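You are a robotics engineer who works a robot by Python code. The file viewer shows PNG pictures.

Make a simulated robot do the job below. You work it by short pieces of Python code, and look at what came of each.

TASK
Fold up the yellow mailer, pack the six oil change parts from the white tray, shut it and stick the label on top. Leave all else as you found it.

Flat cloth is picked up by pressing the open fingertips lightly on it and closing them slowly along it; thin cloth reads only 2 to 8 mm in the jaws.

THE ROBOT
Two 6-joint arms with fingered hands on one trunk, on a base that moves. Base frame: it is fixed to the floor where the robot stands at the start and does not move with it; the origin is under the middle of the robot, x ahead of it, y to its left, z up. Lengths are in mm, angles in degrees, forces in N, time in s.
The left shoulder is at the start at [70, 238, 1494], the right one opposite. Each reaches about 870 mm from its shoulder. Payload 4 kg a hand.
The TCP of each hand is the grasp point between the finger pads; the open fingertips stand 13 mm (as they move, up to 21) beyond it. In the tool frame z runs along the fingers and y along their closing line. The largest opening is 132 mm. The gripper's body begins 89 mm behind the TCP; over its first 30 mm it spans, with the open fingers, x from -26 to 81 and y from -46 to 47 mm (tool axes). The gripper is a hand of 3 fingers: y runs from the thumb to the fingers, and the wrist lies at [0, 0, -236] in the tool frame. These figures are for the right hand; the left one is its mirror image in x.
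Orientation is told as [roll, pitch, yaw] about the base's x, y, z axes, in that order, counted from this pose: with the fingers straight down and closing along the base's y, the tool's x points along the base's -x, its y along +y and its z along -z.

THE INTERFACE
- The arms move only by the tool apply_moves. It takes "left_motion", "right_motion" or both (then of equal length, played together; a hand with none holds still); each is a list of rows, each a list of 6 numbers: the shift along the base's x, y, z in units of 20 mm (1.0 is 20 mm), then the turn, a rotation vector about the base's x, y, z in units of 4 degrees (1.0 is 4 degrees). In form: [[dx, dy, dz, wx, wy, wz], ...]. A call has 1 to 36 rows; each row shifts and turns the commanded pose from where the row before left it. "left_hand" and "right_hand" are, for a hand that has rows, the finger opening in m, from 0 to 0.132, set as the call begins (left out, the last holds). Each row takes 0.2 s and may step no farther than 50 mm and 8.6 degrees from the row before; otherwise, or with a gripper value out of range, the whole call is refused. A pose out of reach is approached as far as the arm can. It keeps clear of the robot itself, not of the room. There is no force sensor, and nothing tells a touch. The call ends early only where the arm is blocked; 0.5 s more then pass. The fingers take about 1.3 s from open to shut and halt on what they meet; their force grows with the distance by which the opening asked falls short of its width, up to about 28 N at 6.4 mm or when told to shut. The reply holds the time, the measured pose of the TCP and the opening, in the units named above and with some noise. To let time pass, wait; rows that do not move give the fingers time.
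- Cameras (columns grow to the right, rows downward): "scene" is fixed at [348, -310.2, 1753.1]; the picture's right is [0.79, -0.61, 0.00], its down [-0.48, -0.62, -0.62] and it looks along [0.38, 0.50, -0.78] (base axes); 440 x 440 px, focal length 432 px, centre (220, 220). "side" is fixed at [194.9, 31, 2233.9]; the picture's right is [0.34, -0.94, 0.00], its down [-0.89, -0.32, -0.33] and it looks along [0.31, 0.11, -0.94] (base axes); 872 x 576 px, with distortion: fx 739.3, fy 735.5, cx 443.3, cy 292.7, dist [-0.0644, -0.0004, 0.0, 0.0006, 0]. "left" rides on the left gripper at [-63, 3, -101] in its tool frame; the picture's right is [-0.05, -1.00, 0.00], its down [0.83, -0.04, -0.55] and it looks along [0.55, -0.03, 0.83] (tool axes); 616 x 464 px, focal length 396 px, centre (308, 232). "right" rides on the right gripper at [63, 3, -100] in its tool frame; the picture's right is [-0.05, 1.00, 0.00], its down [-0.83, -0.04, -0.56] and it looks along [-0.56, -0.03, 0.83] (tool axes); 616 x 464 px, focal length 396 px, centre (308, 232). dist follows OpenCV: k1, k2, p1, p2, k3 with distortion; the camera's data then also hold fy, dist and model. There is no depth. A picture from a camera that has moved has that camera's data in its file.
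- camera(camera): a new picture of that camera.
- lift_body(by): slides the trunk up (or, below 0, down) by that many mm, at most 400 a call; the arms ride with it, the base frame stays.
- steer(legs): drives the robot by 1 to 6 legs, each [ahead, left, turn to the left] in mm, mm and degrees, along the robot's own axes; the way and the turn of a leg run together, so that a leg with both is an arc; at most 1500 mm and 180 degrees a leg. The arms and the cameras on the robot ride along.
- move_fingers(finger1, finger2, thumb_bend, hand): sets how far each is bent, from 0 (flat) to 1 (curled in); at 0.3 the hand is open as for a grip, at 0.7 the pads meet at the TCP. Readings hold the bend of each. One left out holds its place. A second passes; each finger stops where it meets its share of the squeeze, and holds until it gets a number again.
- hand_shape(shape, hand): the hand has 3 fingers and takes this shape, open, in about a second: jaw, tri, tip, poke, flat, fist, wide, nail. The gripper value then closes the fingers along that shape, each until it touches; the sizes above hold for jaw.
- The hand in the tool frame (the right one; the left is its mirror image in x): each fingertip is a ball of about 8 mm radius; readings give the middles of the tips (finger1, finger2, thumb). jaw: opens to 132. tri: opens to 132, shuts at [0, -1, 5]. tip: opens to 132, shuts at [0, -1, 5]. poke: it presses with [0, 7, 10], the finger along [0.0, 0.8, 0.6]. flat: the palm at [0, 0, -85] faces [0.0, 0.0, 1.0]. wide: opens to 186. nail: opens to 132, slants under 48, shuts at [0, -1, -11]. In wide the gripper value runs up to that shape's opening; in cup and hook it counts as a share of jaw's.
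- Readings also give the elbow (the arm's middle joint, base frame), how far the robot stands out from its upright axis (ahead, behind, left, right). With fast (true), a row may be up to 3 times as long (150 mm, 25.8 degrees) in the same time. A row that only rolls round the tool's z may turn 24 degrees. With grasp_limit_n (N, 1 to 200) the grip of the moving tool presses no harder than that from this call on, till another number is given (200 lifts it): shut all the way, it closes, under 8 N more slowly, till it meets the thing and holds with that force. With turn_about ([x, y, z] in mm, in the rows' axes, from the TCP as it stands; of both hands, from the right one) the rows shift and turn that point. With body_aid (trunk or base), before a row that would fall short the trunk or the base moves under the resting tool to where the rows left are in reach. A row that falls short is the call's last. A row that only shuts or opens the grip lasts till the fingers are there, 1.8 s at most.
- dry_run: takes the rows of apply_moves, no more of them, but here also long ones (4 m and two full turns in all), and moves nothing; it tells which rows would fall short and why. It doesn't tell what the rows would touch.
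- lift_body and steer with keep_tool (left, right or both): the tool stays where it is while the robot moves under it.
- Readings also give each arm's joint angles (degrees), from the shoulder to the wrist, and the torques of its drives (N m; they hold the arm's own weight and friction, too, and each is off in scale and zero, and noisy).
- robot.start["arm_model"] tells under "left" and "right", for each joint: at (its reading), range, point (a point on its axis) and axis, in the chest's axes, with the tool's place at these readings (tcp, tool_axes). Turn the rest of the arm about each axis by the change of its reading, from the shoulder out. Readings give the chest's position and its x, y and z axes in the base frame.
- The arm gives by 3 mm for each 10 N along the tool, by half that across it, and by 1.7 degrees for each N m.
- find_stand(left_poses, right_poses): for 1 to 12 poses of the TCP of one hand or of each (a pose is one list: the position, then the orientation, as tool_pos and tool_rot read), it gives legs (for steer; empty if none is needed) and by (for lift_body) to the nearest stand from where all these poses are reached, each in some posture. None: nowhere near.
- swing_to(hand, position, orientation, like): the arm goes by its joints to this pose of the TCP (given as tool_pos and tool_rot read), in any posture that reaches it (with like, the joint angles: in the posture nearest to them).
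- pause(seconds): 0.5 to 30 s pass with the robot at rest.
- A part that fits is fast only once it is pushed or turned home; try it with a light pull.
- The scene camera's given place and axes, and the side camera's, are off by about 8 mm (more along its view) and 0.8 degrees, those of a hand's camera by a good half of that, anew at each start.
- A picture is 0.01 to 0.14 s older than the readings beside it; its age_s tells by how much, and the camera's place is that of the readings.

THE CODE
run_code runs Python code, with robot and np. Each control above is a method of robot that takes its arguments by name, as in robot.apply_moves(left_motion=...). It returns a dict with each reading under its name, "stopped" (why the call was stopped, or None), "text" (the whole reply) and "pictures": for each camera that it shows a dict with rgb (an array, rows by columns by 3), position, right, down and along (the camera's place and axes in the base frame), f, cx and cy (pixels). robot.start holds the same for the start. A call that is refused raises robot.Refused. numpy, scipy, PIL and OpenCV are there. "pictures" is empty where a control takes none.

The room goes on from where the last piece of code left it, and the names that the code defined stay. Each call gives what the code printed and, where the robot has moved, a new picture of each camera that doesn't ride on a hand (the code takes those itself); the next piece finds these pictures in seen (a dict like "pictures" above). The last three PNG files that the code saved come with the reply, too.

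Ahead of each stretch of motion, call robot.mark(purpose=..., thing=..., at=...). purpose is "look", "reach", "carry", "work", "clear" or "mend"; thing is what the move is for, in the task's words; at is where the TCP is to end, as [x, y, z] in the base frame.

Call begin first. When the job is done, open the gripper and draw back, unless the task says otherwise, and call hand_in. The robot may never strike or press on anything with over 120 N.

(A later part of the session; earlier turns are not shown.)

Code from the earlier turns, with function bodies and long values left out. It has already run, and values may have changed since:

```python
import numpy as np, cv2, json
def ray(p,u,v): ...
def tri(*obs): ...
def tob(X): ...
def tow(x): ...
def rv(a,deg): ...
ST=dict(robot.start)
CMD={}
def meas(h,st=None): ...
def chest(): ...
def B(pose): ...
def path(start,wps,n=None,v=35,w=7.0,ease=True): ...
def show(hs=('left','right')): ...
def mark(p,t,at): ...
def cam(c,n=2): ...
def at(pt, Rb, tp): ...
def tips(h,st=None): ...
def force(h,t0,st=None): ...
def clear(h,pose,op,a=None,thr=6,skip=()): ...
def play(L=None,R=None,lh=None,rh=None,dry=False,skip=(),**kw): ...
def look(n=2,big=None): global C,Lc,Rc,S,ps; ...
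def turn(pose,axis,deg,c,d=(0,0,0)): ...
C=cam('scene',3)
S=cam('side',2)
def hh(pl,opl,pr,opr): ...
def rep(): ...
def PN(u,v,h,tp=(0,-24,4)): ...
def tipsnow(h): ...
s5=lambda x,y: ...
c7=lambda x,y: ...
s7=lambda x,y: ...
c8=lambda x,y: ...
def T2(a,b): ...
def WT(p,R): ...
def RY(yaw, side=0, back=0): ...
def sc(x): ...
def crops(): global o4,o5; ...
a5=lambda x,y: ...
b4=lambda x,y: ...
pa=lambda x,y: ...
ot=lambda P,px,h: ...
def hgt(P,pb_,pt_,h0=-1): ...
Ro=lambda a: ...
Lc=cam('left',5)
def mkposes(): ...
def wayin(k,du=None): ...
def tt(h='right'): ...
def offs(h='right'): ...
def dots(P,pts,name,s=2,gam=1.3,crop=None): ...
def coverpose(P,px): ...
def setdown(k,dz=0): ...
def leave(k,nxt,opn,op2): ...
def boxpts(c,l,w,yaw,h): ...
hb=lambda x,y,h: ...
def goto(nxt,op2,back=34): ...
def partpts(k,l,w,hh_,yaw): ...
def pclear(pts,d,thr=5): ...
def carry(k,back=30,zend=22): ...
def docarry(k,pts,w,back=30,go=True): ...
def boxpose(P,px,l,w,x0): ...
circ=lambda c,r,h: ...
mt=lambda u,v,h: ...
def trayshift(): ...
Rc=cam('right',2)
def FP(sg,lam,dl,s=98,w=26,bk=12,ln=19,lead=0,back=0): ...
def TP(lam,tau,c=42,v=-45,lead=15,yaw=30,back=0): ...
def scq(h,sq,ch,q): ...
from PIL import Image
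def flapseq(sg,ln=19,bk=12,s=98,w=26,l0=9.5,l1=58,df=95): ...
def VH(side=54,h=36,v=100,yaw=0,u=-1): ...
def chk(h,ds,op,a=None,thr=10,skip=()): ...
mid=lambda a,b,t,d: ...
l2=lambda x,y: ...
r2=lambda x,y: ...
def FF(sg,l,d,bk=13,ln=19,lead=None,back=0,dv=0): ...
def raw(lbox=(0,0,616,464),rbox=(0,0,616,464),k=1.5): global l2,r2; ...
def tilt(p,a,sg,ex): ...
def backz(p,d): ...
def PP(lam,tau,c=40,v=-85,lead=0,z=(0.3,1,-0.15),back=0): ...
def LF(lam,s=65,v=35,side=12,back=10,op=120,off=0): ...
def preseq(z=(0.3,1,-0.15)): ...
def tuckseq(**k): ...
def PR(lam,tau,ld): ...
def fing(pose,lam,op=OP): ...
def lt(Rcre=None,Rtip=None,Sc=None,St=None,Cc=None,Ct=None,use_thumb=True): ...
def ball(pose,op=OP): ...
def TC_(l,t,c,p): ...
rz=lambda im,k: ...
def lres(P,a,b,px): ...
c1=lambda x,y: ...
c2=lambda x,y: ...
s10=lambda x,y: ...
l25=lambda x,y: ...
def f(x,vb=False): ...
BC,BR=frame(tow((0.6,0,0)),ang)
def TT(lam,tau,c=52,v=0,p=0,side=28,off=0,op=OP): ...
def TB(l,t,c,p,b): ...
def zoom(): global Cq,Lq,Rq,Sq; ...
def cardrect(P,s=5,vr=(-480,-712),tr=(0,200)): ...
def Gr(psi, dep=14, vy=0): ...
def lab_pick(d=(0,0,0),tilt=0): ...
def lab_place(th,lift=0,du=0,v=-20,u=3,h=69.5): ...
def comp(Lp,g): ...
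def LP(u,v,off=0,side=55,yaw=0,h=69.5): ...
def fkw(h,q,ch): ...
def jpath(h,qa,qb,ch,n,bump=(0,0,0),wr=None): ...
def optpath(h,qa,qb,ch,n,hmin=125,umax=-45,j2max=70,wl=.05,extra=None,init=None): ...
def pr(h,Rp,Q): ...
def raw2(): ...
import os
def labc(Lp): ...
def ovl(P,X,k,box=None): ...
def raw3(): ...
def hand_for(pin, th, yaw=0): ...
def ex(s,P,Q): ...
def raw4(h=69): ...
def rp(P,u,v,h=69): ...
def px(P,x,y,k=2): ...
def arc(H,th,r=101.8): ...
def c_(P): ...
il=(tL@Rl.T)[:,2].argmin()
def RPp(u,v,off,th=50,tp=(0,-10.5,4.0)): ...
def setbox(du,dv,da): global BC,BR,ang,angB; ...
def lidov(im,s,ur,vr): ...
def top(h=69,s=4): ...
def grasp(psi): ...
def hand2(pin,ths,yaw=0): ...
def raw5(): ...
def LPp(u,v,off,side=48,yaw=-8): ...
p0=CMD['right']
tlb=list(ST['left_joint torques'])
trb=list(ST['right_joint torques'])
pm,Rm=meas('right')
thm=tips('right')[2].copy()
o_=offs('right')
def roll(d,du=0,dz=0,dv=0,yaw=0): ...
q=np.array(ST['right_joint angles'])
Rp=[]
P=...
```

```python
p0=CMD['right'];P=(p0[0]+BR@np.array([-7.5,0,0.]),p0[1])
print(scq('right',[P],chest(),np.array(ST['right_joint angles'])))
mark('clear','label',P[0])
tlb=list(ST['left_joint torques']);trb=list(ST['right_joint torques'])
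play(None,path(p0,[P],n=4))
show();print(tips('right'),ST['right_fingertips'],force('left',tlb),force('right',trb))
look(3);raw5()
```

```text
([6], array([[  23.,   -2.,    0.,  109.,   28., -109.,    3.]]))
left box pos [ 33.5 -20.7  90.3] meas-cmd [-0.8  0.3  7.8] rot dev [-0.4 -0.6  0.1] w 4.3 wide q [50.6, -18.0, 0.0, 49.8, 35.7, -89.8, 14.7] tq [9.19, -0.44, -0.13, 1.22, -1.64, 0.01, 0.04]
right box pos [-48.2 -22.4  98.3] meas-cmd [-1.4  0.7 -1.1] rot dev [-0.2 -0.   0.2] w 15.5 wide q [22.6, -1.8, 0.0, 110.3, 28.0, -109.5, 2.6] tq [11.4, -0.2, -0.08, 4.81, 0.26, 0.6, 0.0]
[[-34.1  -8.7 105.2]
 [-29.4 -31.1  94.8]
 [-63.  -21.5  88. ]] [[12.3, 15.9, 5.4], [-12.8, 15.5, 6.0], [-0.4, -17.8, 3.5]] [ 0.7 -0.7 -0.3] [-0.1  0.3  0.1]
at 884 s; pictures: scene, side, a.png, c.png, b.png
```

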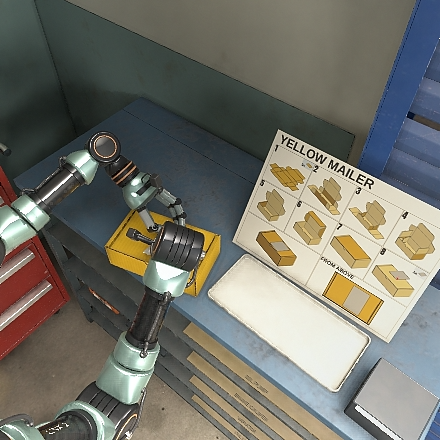

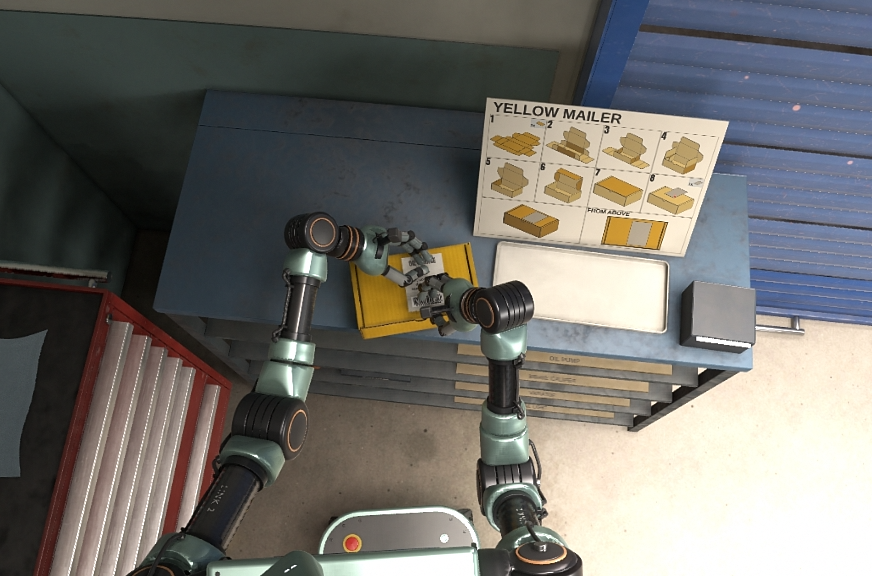

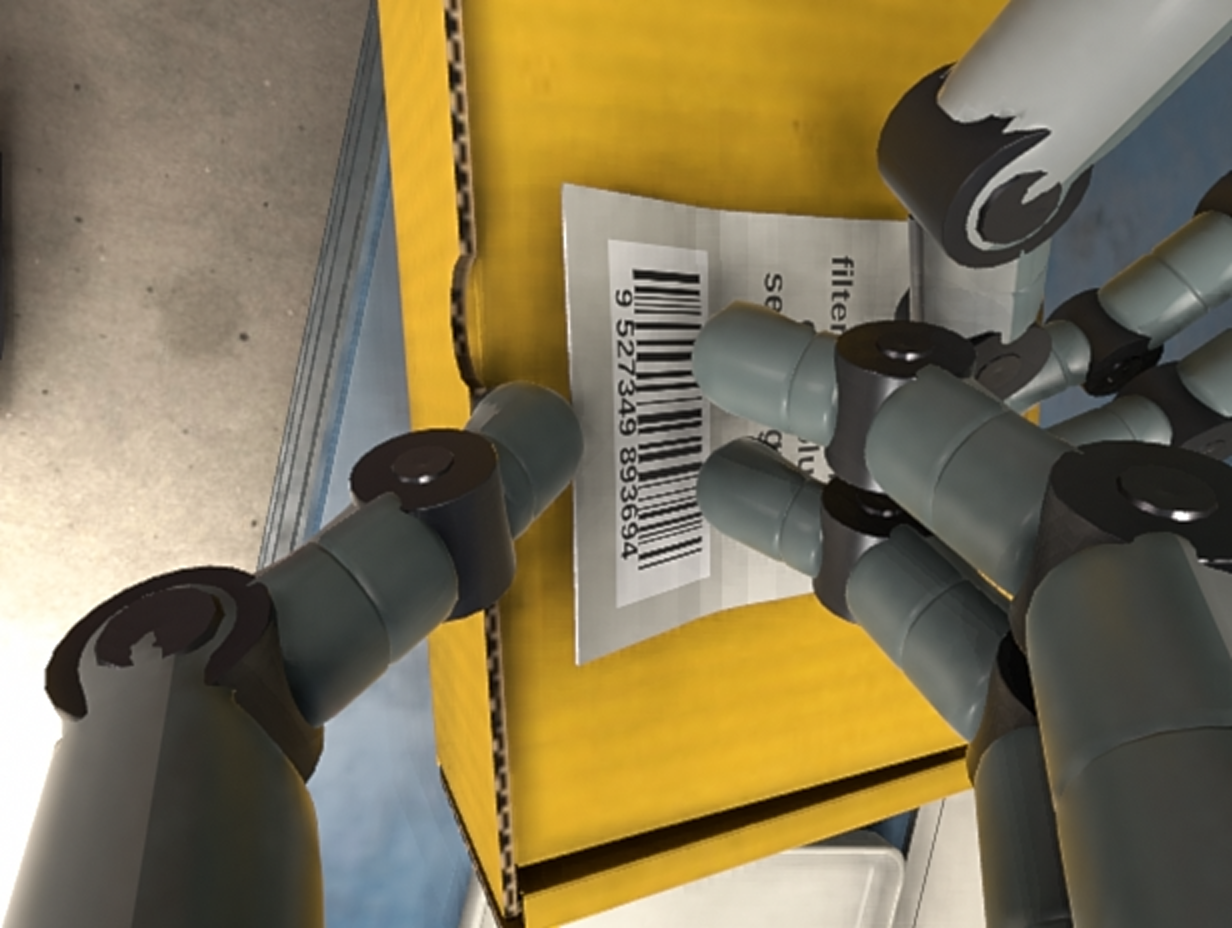

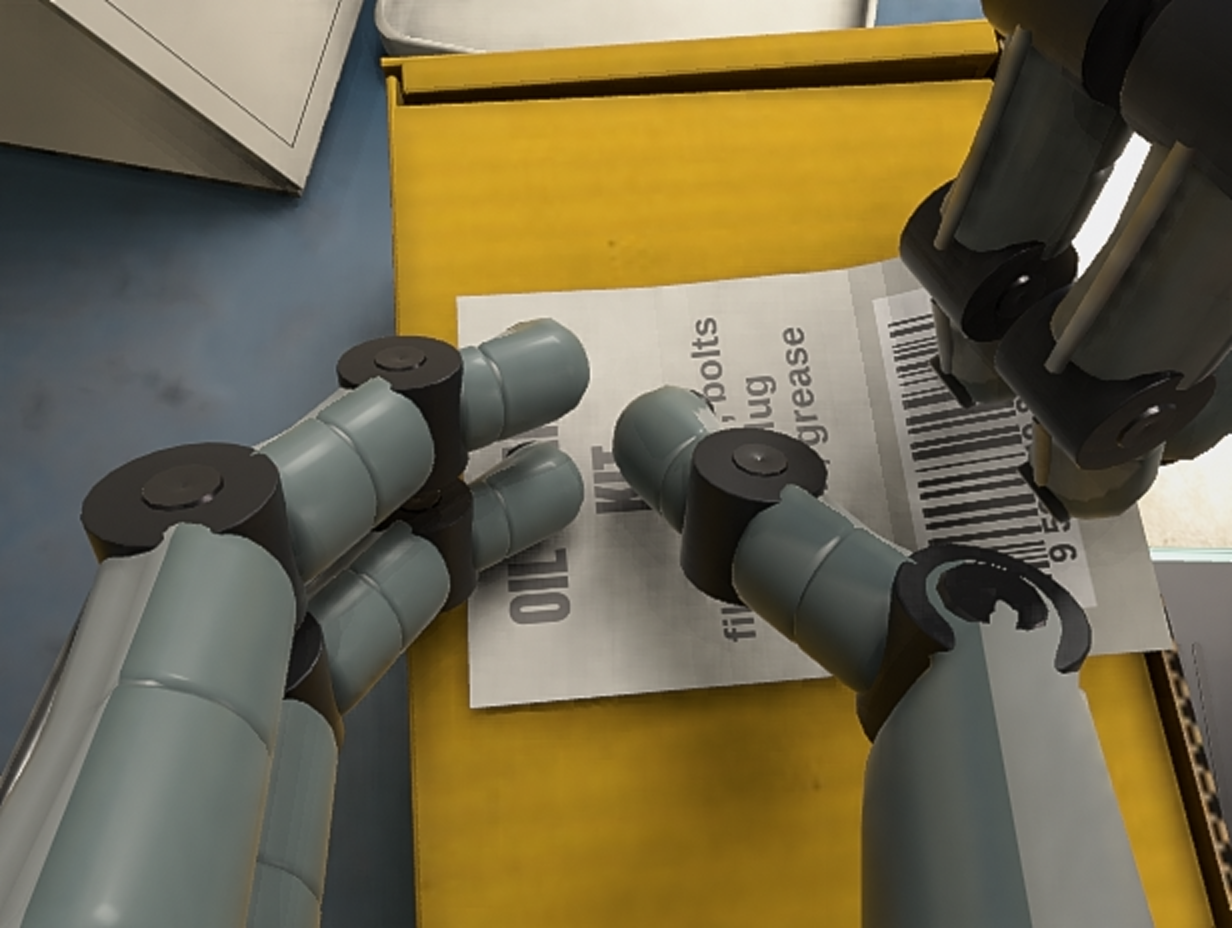

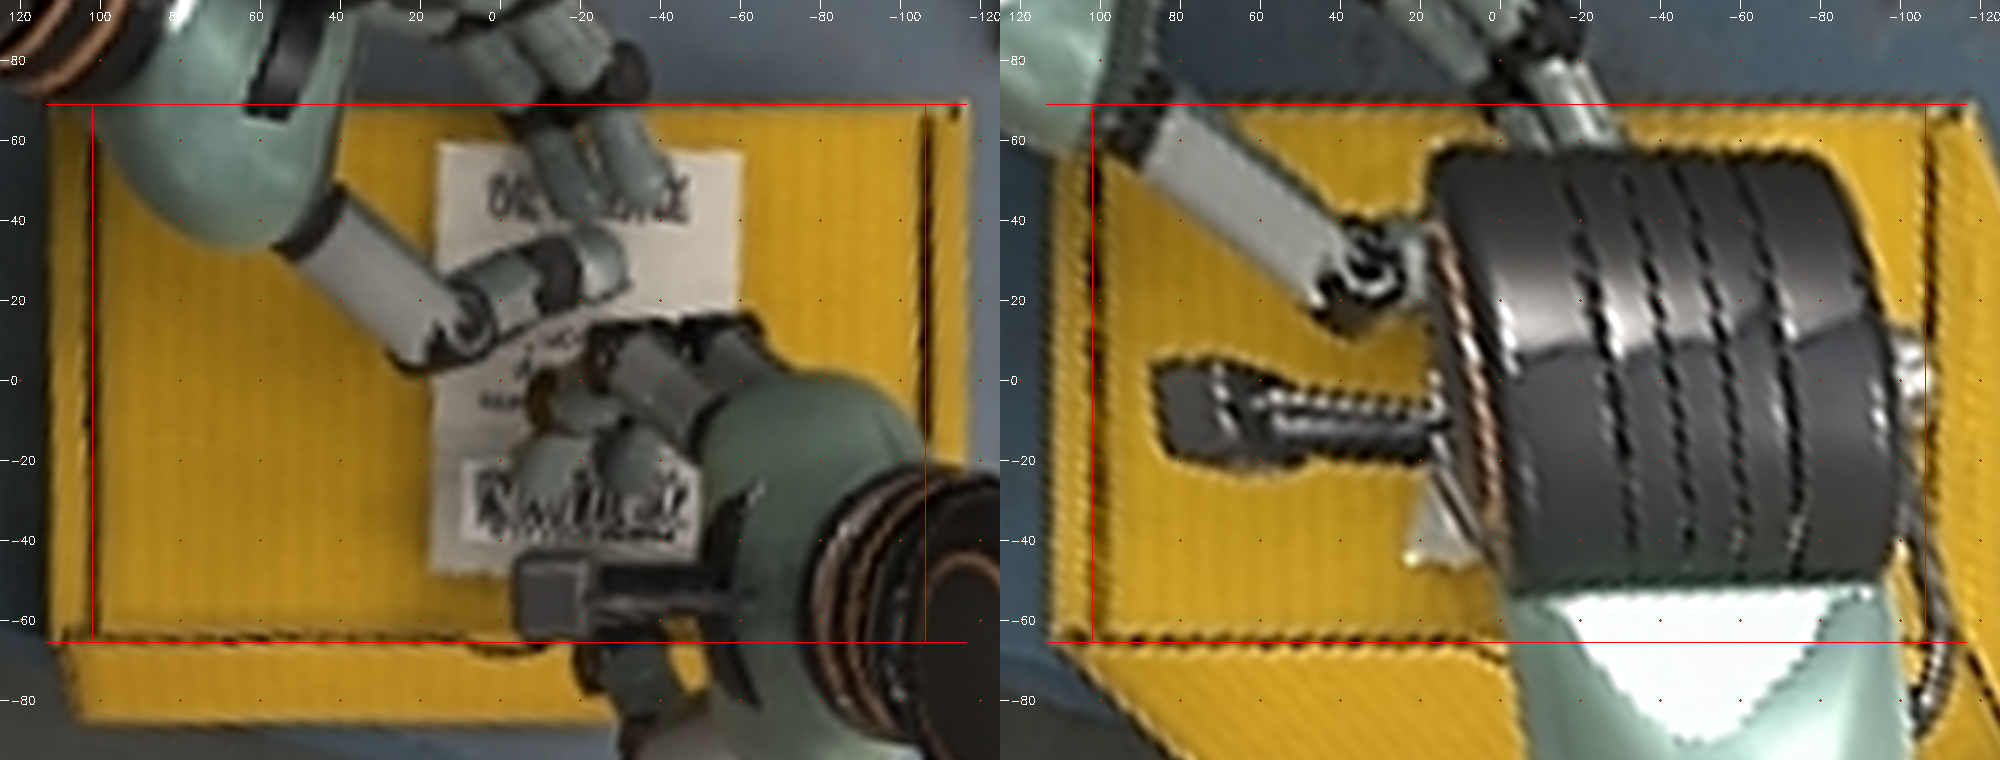

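```python
NL,r_=tri(px(Rc,563,183),px(Lc,1171,650),rp(S,-48.3,17.5),rp(C,-45.5,24));print(tob(NL),r_)
o,d=ray(Rc,*px(Rc,577,664)[1:]);ts=np.linspace(80,160,801);Xs=o+ts[:,None]*d/np.linalg.norm(d);e=np.abs((Xs-NL)@BR[:,0]+2.0);NR=Xs[e.argmin()];print(tob(NR),np.linalg.norm(NR-NL))
th_=tow(tips('right')[2]);dd=(NR-NL)/np.linalg.norm(NR-NL);w_=th_-NL;print('thumb centre to edge',np.linalg.norm(w_-dd*(w_@dd)))
R6=cam('right',6);Image.fromarray(rz(R6['rgb'][160:290,220:350],9)).save('a.png');os.remove('b.png');os.remove('c.png')
```

```text
[-53.   17.8  83.4] [np.float64(0.7847580693795436), np.float64(1.1620778839148347), np.float64(0.3064521383568557), np.float64(0.5834862192261342)]
[-55.  -57.4  87.4] 75.35032860997136
thumb centre to edge 9.327338770600273
at 884 s; pictures: a.png
```

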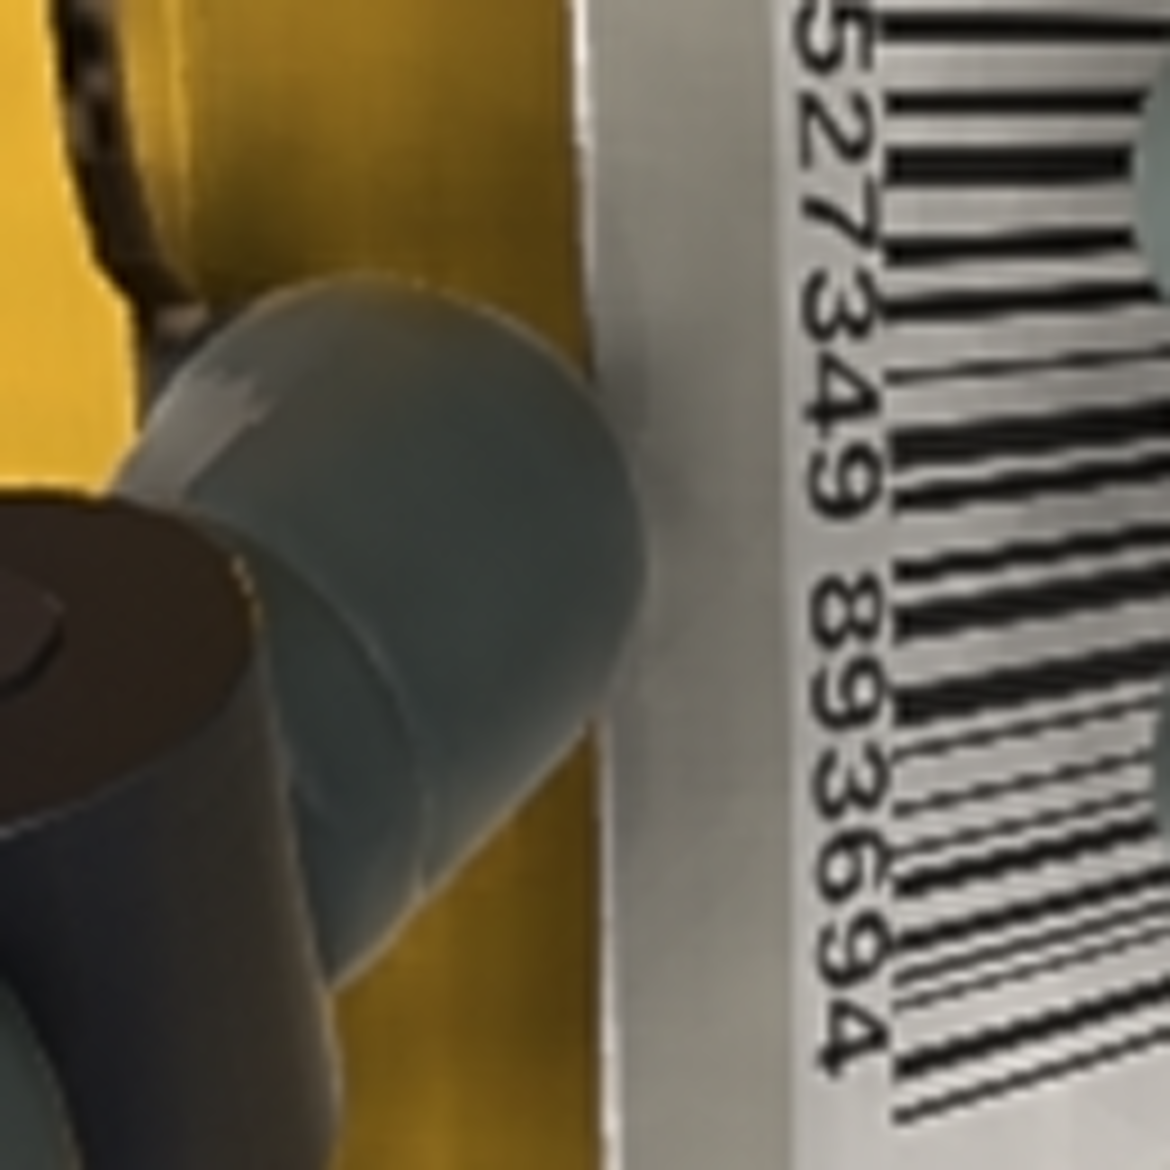

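```python
p0=CMD['right'];P1=(p0[0]+BR@np.array([-4.5,-1,2.]),p0[1]);P=turn((p0[0]+BR@np.array([-6,-8,17.]),p0[1]),(0,1,0),-6,(-69,-30,105))
Rp=path(p0,[(*P1,3),(*P,7)]);print(len(Rp),scq('right',Rp,chest(),np.array(ST['right_joint angles']))[0])
mark('clear','label',P[0])
play(None,Rp)
show();print(tips('right'),ST['right_fingertips'],force('left',tlb),force('right',trb))
look(3);raw5()
```

```text
6 [5, 5, 6, 7, 8, 8]
left box pos [ 33.3 -21.4  89.7] meas-cmd [-1.  -0.4  7.2] rot dev [-0.4 -0.6  0.1] w 5.7 wide q [50.6, -18.1, 0.0, 49.7, 35.7, -89.7, 14.7] tq [9.62, -0.35, -0.18, 1.64, -1.66, 0.07, 0.03]
right box pos [-54.9 -30.4 117. ] meas-cmd [-0.8  0.7 -1. ] rot dev [ 0.1 -0.2  0.1] w 15.5 wide q [20.1, 1.3, 0.0, 116.4, 31.6, -106.5, 3.0] tq [10.73, -0.12, -0.05, 4.8, 0.21, 0.68, 0.03]
[[-41.6 -16.8 125.4]
 [-35.8 -39.1 115.5]
 [-68.6 -29.5 105.1]] [[12.3, 15.9, 5.4], [-12.8, 15.5, 6.0], [-0.4, -17.8, 3.5]] [ 0.4 -1.1 -0.9] [-0.6 -0.   1. ]
at 886 s; pictures: scene, side, a.png, c.png, b.png
```

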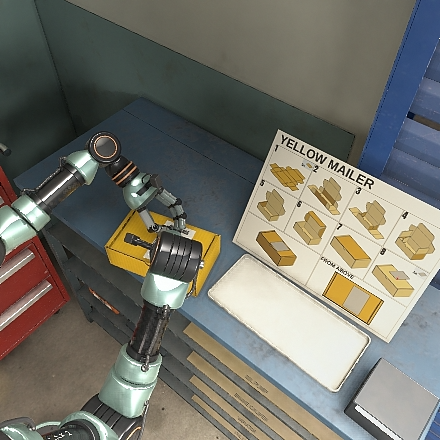

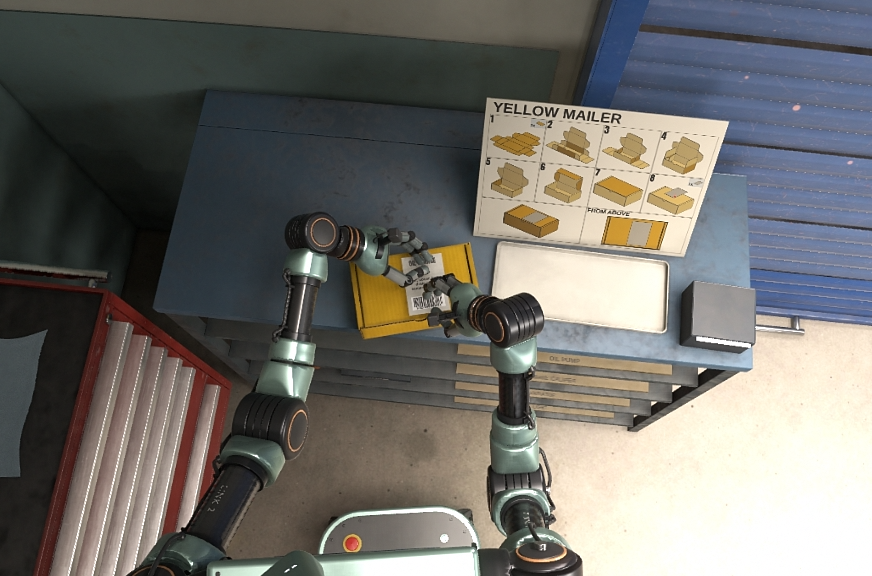

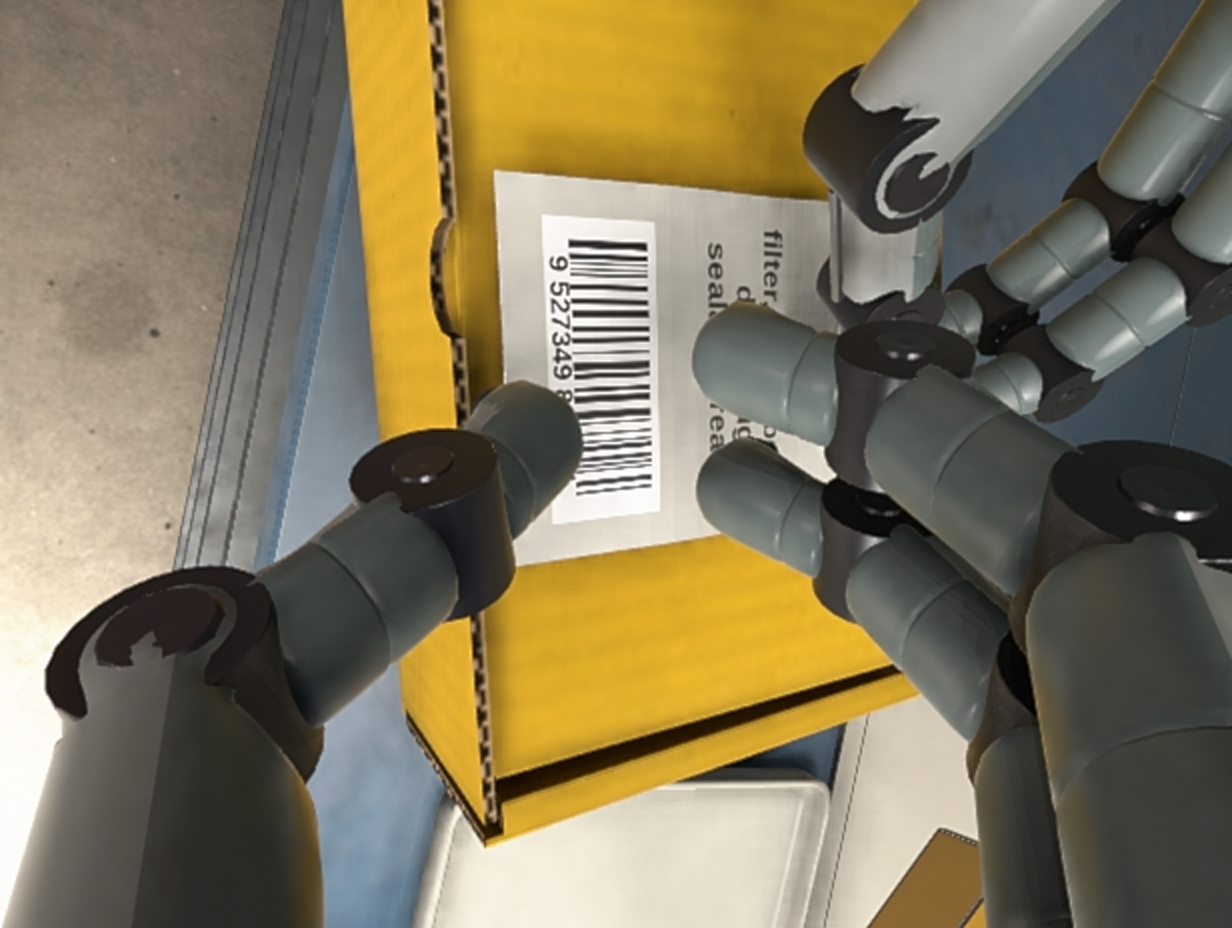

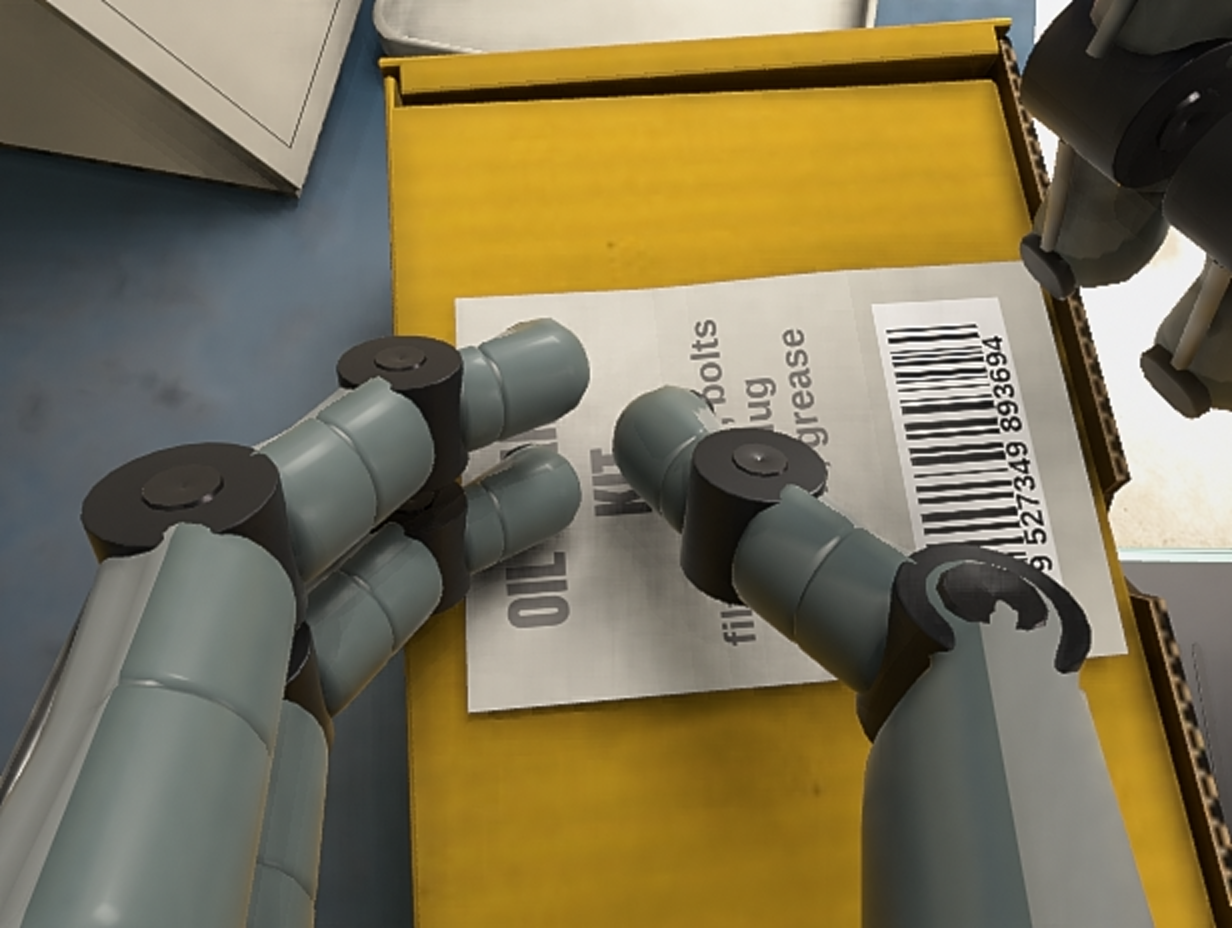

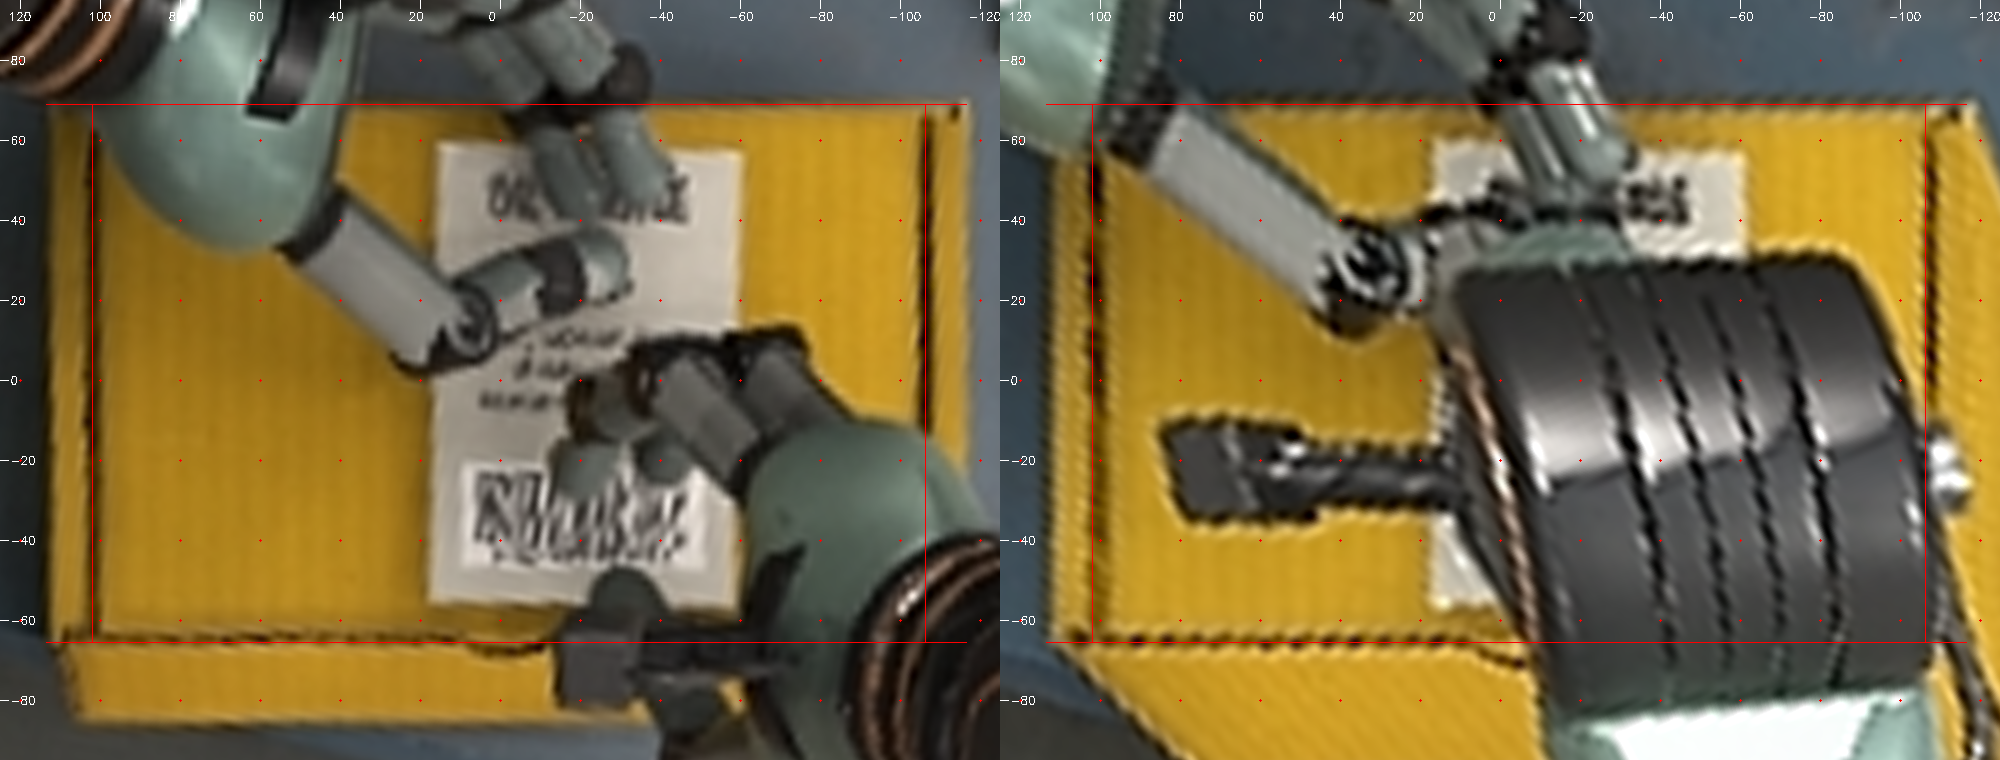

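```python
ch=chest();qr=np.array(ST['right_joint angles']);ql=np.array(ST['left_joint angles'])
Rr0=BR.T@meas('right')[1]
TH=np.array([0,-10.,4.])
def RPp(u,v,off,d=-6):return at((u,v,69.5+8+off),rv((0,1,0),d)@Rr0,TH)
print((Rr0[:,2]).round(2),(np.array([(12,9,5),(-12,9,5),TH])@(rv((0,1,0),-6)@Rr0).T).round(1))
for side,yaw in((48,-8),(55,-8),(55,0),(60,0)):
    print(side,yaw,[scq('left',[LPp(u,v,o,side,yaw)],ch,ql)[0][0] for u,v,o in((45,4,10),(45,4,-6),(2,0,10),(2,0,-6),(-38,0,10),(-38,0,-6))])
print([scq('right',[RPp(u,v,o)],ch,qr)[0][0] for u,v,o in((42,-42,10),(42,-42,-6),(2,-42,10),(2,-42,-6),(-38,-42,10),(-38,-42,-6),(2,-22,0),(-38,-22,0))])
for l,r in(((45,4),(-38,-42)),((2,0),(-38,-42)),((2,0),(2,-42)),((-38,0),(2,-42)),((-38,0),(42,-42)),((45,4),(2,-42)),((-38,0),(-38,-42))):
    print(l,r,hh(LPp(*l,0,55,0),4,RPp(*r,0),3),clear('left',LPp(*l,0,55,0),4,thr=8),clear('right',RPp(*r,0),3,thr=8))
```

```text
[ 0.5  0.4 -0.8] [[ 6.7 13.1  5.8]
 [13.1 -8.5 -2.4]
 [-5.9  1.6 -8.8]]
48 -8 [2, 2, -4, -4, -10, -10]
55 -8 [4, 4, -2, -2, -8, -8]
55 0 [0, 0, -6, -6, -12, -12]
60 0 [1, 2, -5, -4, -10, -10]
[13, 13, 13, 12, 13, 13, 8, 8]
(45, 4) (-38, -42) (40, 'Ttip', 'Atip') ['lid:Btip 1'] ['lid:Ttip -2']
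(2, 0) (-38, -42) (8, 'Ttip', 'Atip') ['lid:Btip 1'] ['lid:Ttip -2']
(2, 0) (2, -42) (6, 'Atip', 'Atip') ['lid:Btip 1'] ['lid:Ttip -2']
(-38, 0) (2, -42) (25, 'Atip', 'T1') ['lid:Btip 1'] ['lid:Ttip -2']
(-38, 0) (42, -42) (40, 'Atip', 'T1') ['lid:Btip 1'] ['lid:Ttip -2']
(45, 4) (2, -42) (12, 'Ttip', 'Atip') ['lid:Btip 1'] ['lid:Ttip -2']
(-38, 0) (-38, -42) (6, 'Atip', 'Atip') ['lid:Btip 1'] ['lid:Ttip -2']
at 886 s; pictures: none, as the robot has not moved
```

```python
pl=CMD['left']
Lp=path(pl,[((pl[0]+[0,0,15.]),pl[1],6),(*LPp(46,4,7,52,-8),10)])
mark('work','label',LPp(46,4,-3,52,-8)[0])
Rp=path(CMD['right'],[RPp(-40,-36,22)],n=len(Lp),v=10)
print([hh(a_,4,b_,15)[0] for a_,b_ in zip(Lp,Rp)])
play(Lp,Rp,rh=3);tl0=list(ST['left_joint torques']);print(tips('left')[il],offs('left'))
look(3);Lfree=Lc;Rfree=Rc
o_=offs('left');P=LPp(46,4,-7,52,-8);P=(P[0]-o_,P[1])
play(path(CMD['left'],[P],v=5),None)
print(tips('left')[il],offs('left'),force('left',tl0),tips('right'))
look(3);raw5();Image.fromarray(rz(Lfree['rgb'],2)).save('b.png')
```

```text
[35, 32, 30, 34, 38, 40]
[46.1  5.3 85.2] [-1.5  0.9 -0.3]
[45.4  4.8 78.6] [-1.4  0.6  5.4] [ 1.6 -0.6 10.9] [[-32.5 -24.6 109.2]
 [-26.2 -46.1 100.6]
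 [-35.8 -36.1 102.7]]
at 896 s; pictures: scene, side, a.png, c.png, b.png
```

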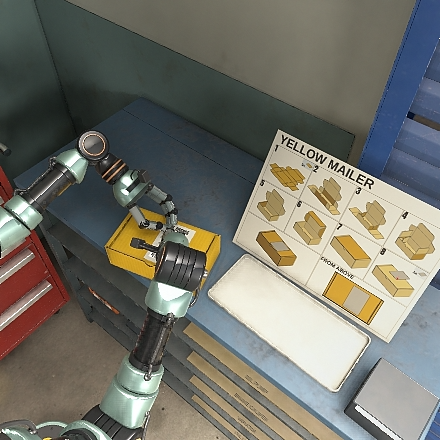

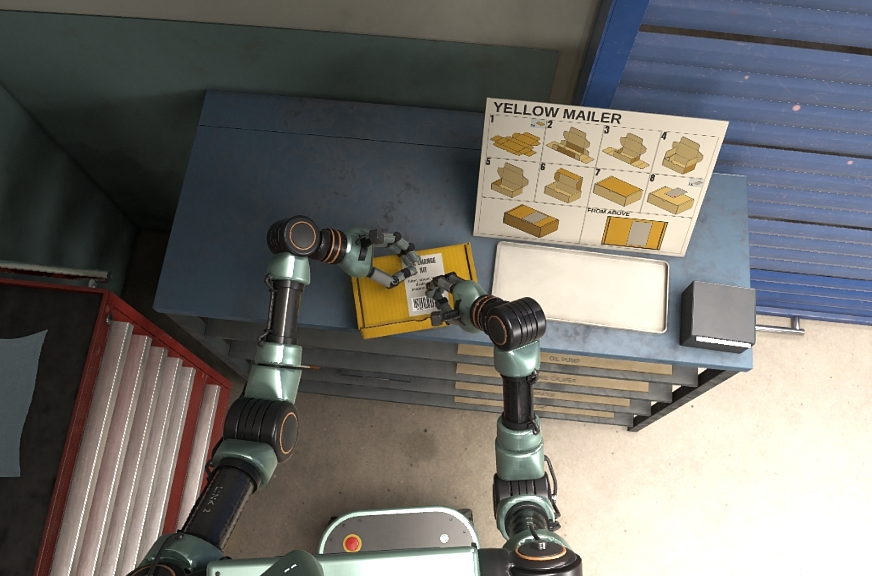

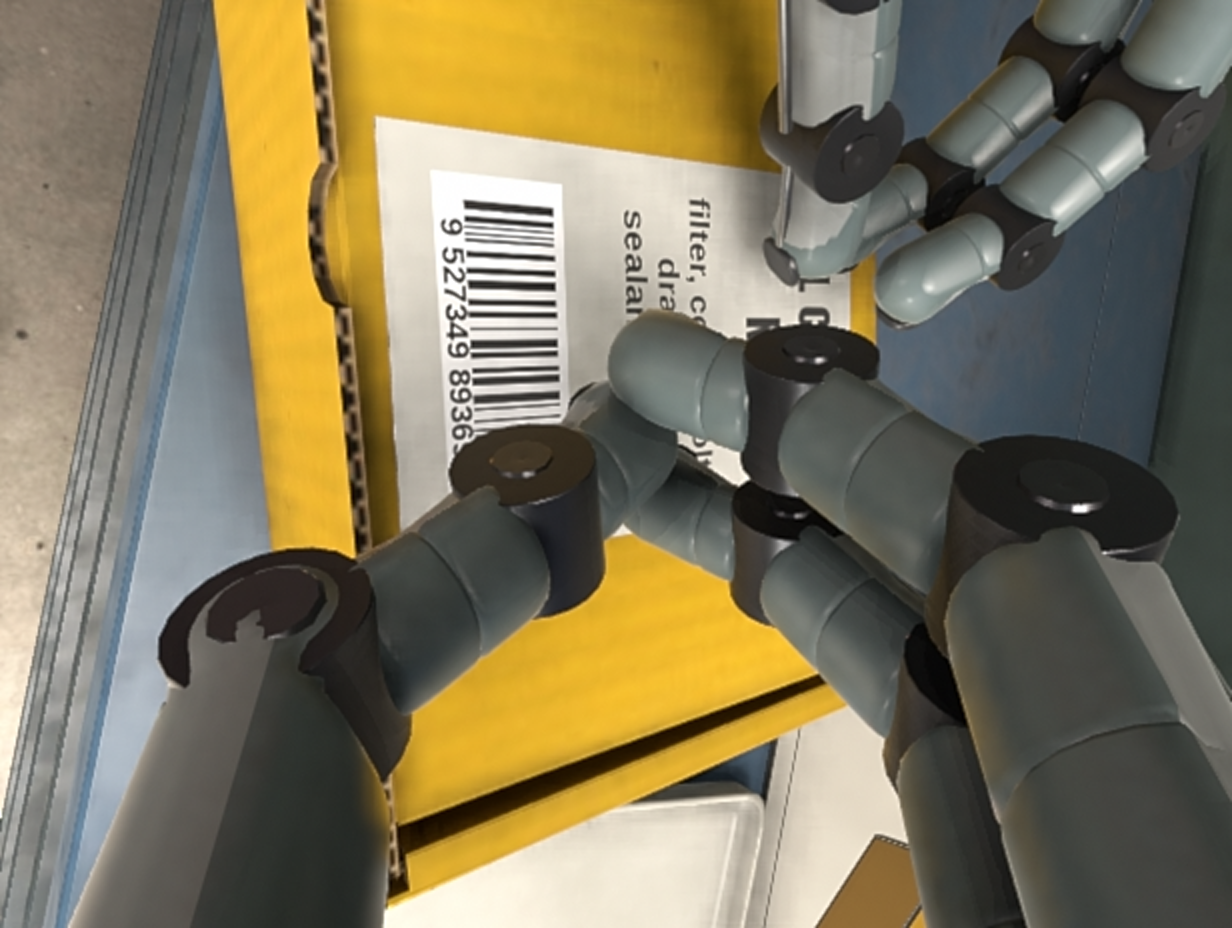

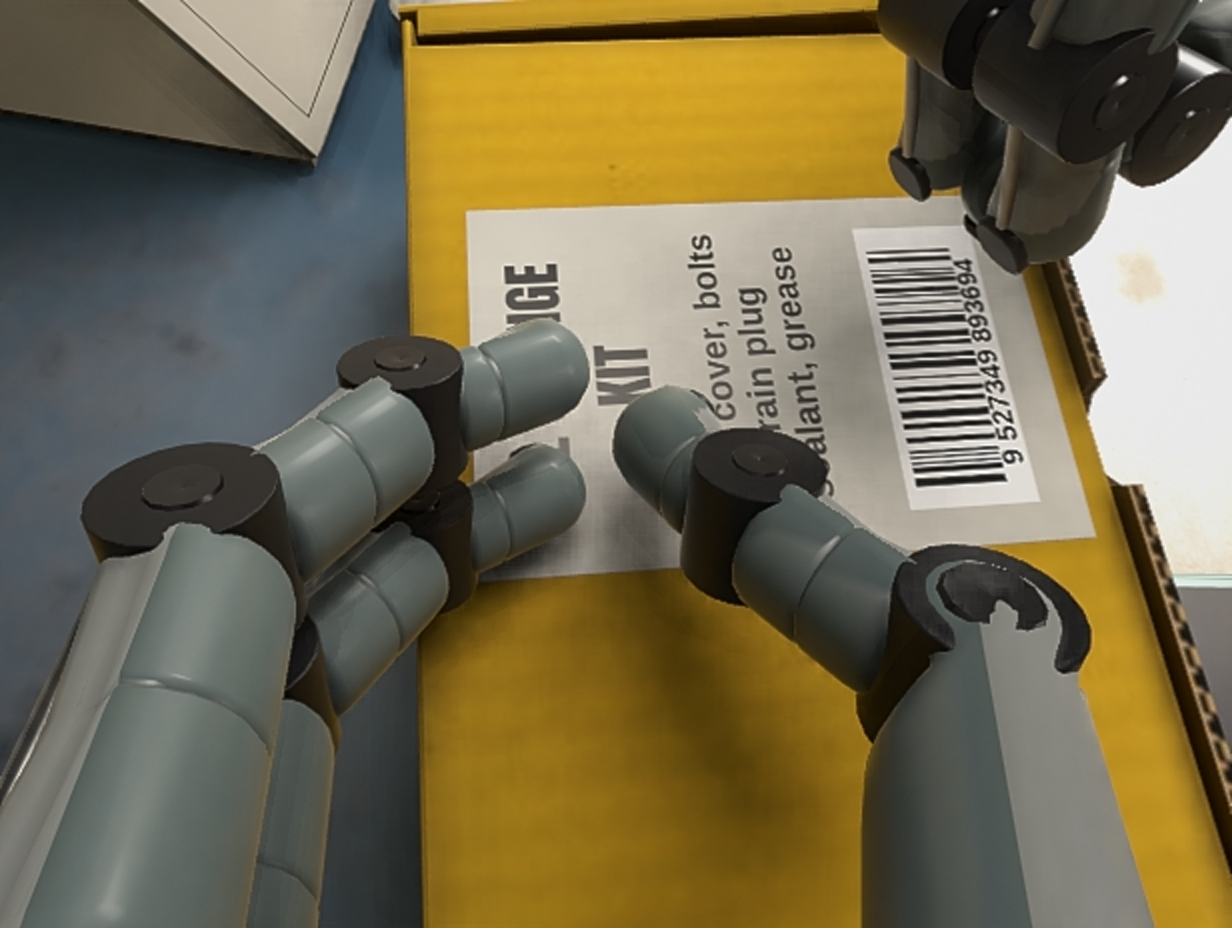

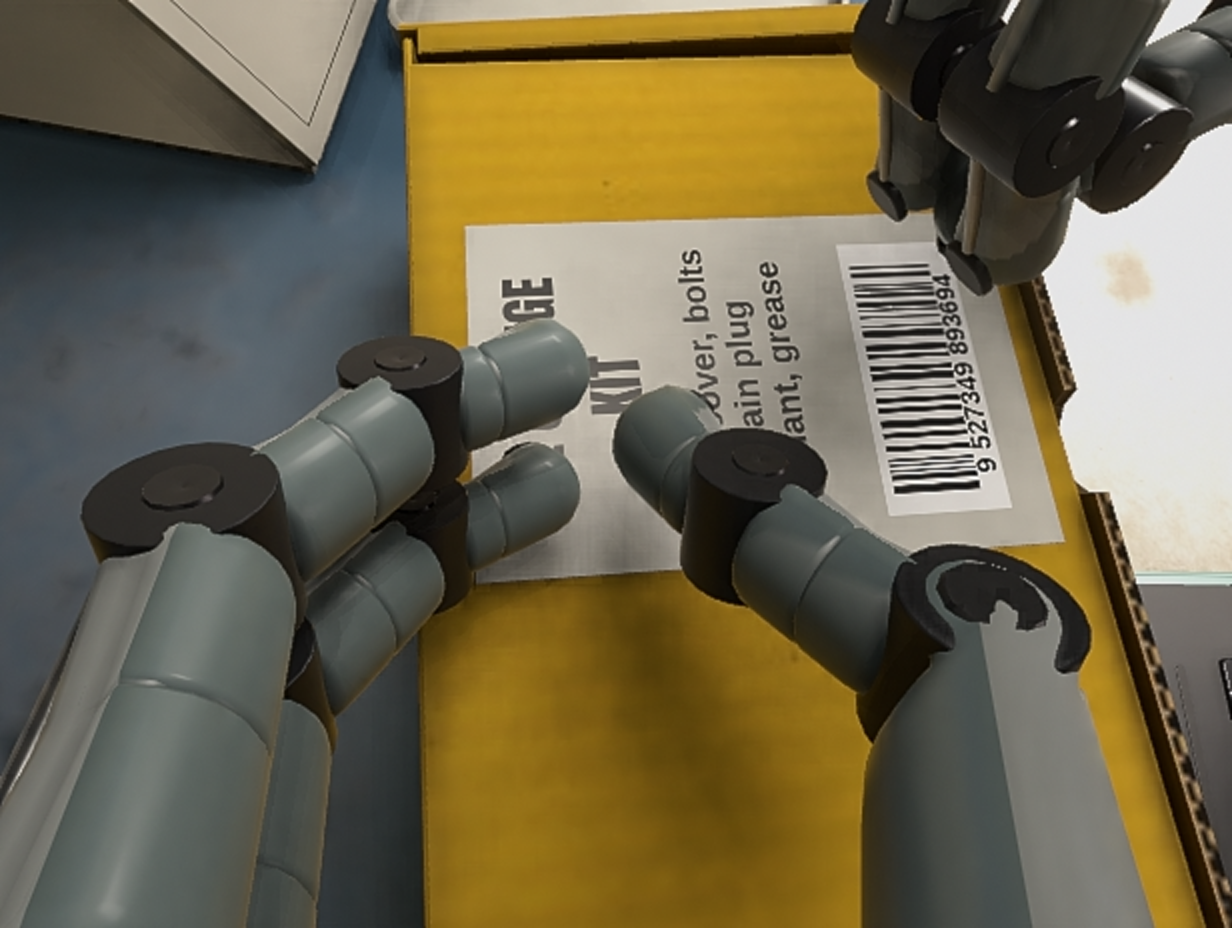

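```python
TH=np.array(ST['right_fingertips'][1]);print(ST['right_fingertips'],ST['right_width'])
pts=[(4,-32),(-32,-9),(-34,-50),(44,-48)]
for p_ in pts:print(p_,hh(meas('left'),4,RPp(*p_,-2),0),hh(meas('left'),4,RPp(*p_,10),0),scq('right',[RPp(*p_,10),RPp(*p_,-7)],ch,qr)[0])
assert hh(meas('left'),4,RPp(*pts[0],-2),0)[0]>=8
o_=offs('right');cm=lambda P:(P[0]-o_,P[1])
mark('work','label',RPp(*pts[0],-2)[0])
play(None,path(CMD['right'],[(*cm(RPp(-6,-35,15)),14),(*cm(RPp(*pts[0],6)),9)]));tr0=list(ST['right_joint torques']);o_=offs('right');print(tips('right'),o_)
play(None,path(CMD['right'],[cm(RPp(*pts[0],-7))],v=5)+[cm(RPp(*pts[0],-7))]*2)
print(tips('right'),offs('right'),force('right',tr0),force('left',tl0))
look(3);raw5()
```

```text
[[12.0, 3.7, 4.8], [-12.0, 3.4, 4.9], [0.3, -3.0, 2.7]] 0.2
(4, -32) (13, 'Ttip', 'Atip') (14, 'T2', 'Atip') [8, 8]
(-32, -9) (38, 'T1', 'A2') (35, 'T1', 'A2') [2, 3]
(-34, -50) (55, 'Ttip', 'Atip') (55, 'T2', 'Atip') [13, 13]
(44, -48) (5, 'Atip', 'A2') (2, 'Atip', 'Atip') [12, 12]
[[ -3.3  -9.9  93.8]
 [  3.6 -30.9  84.4]
 [ -6.  -20.9  86.5]] [-1.5  0.5 -1.1]
[[ -0.6 -10.3  85.1]
 [  5.1 -31.3  76.5]
 [ -5.5 -21.5  77.6]] [-1.7  0.9  4. ] [-0.4  1.2  9.3] [-1.8  1.4 11.6]
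at 901 s; pictures: scene, side, a.png, c.png, b.png
```

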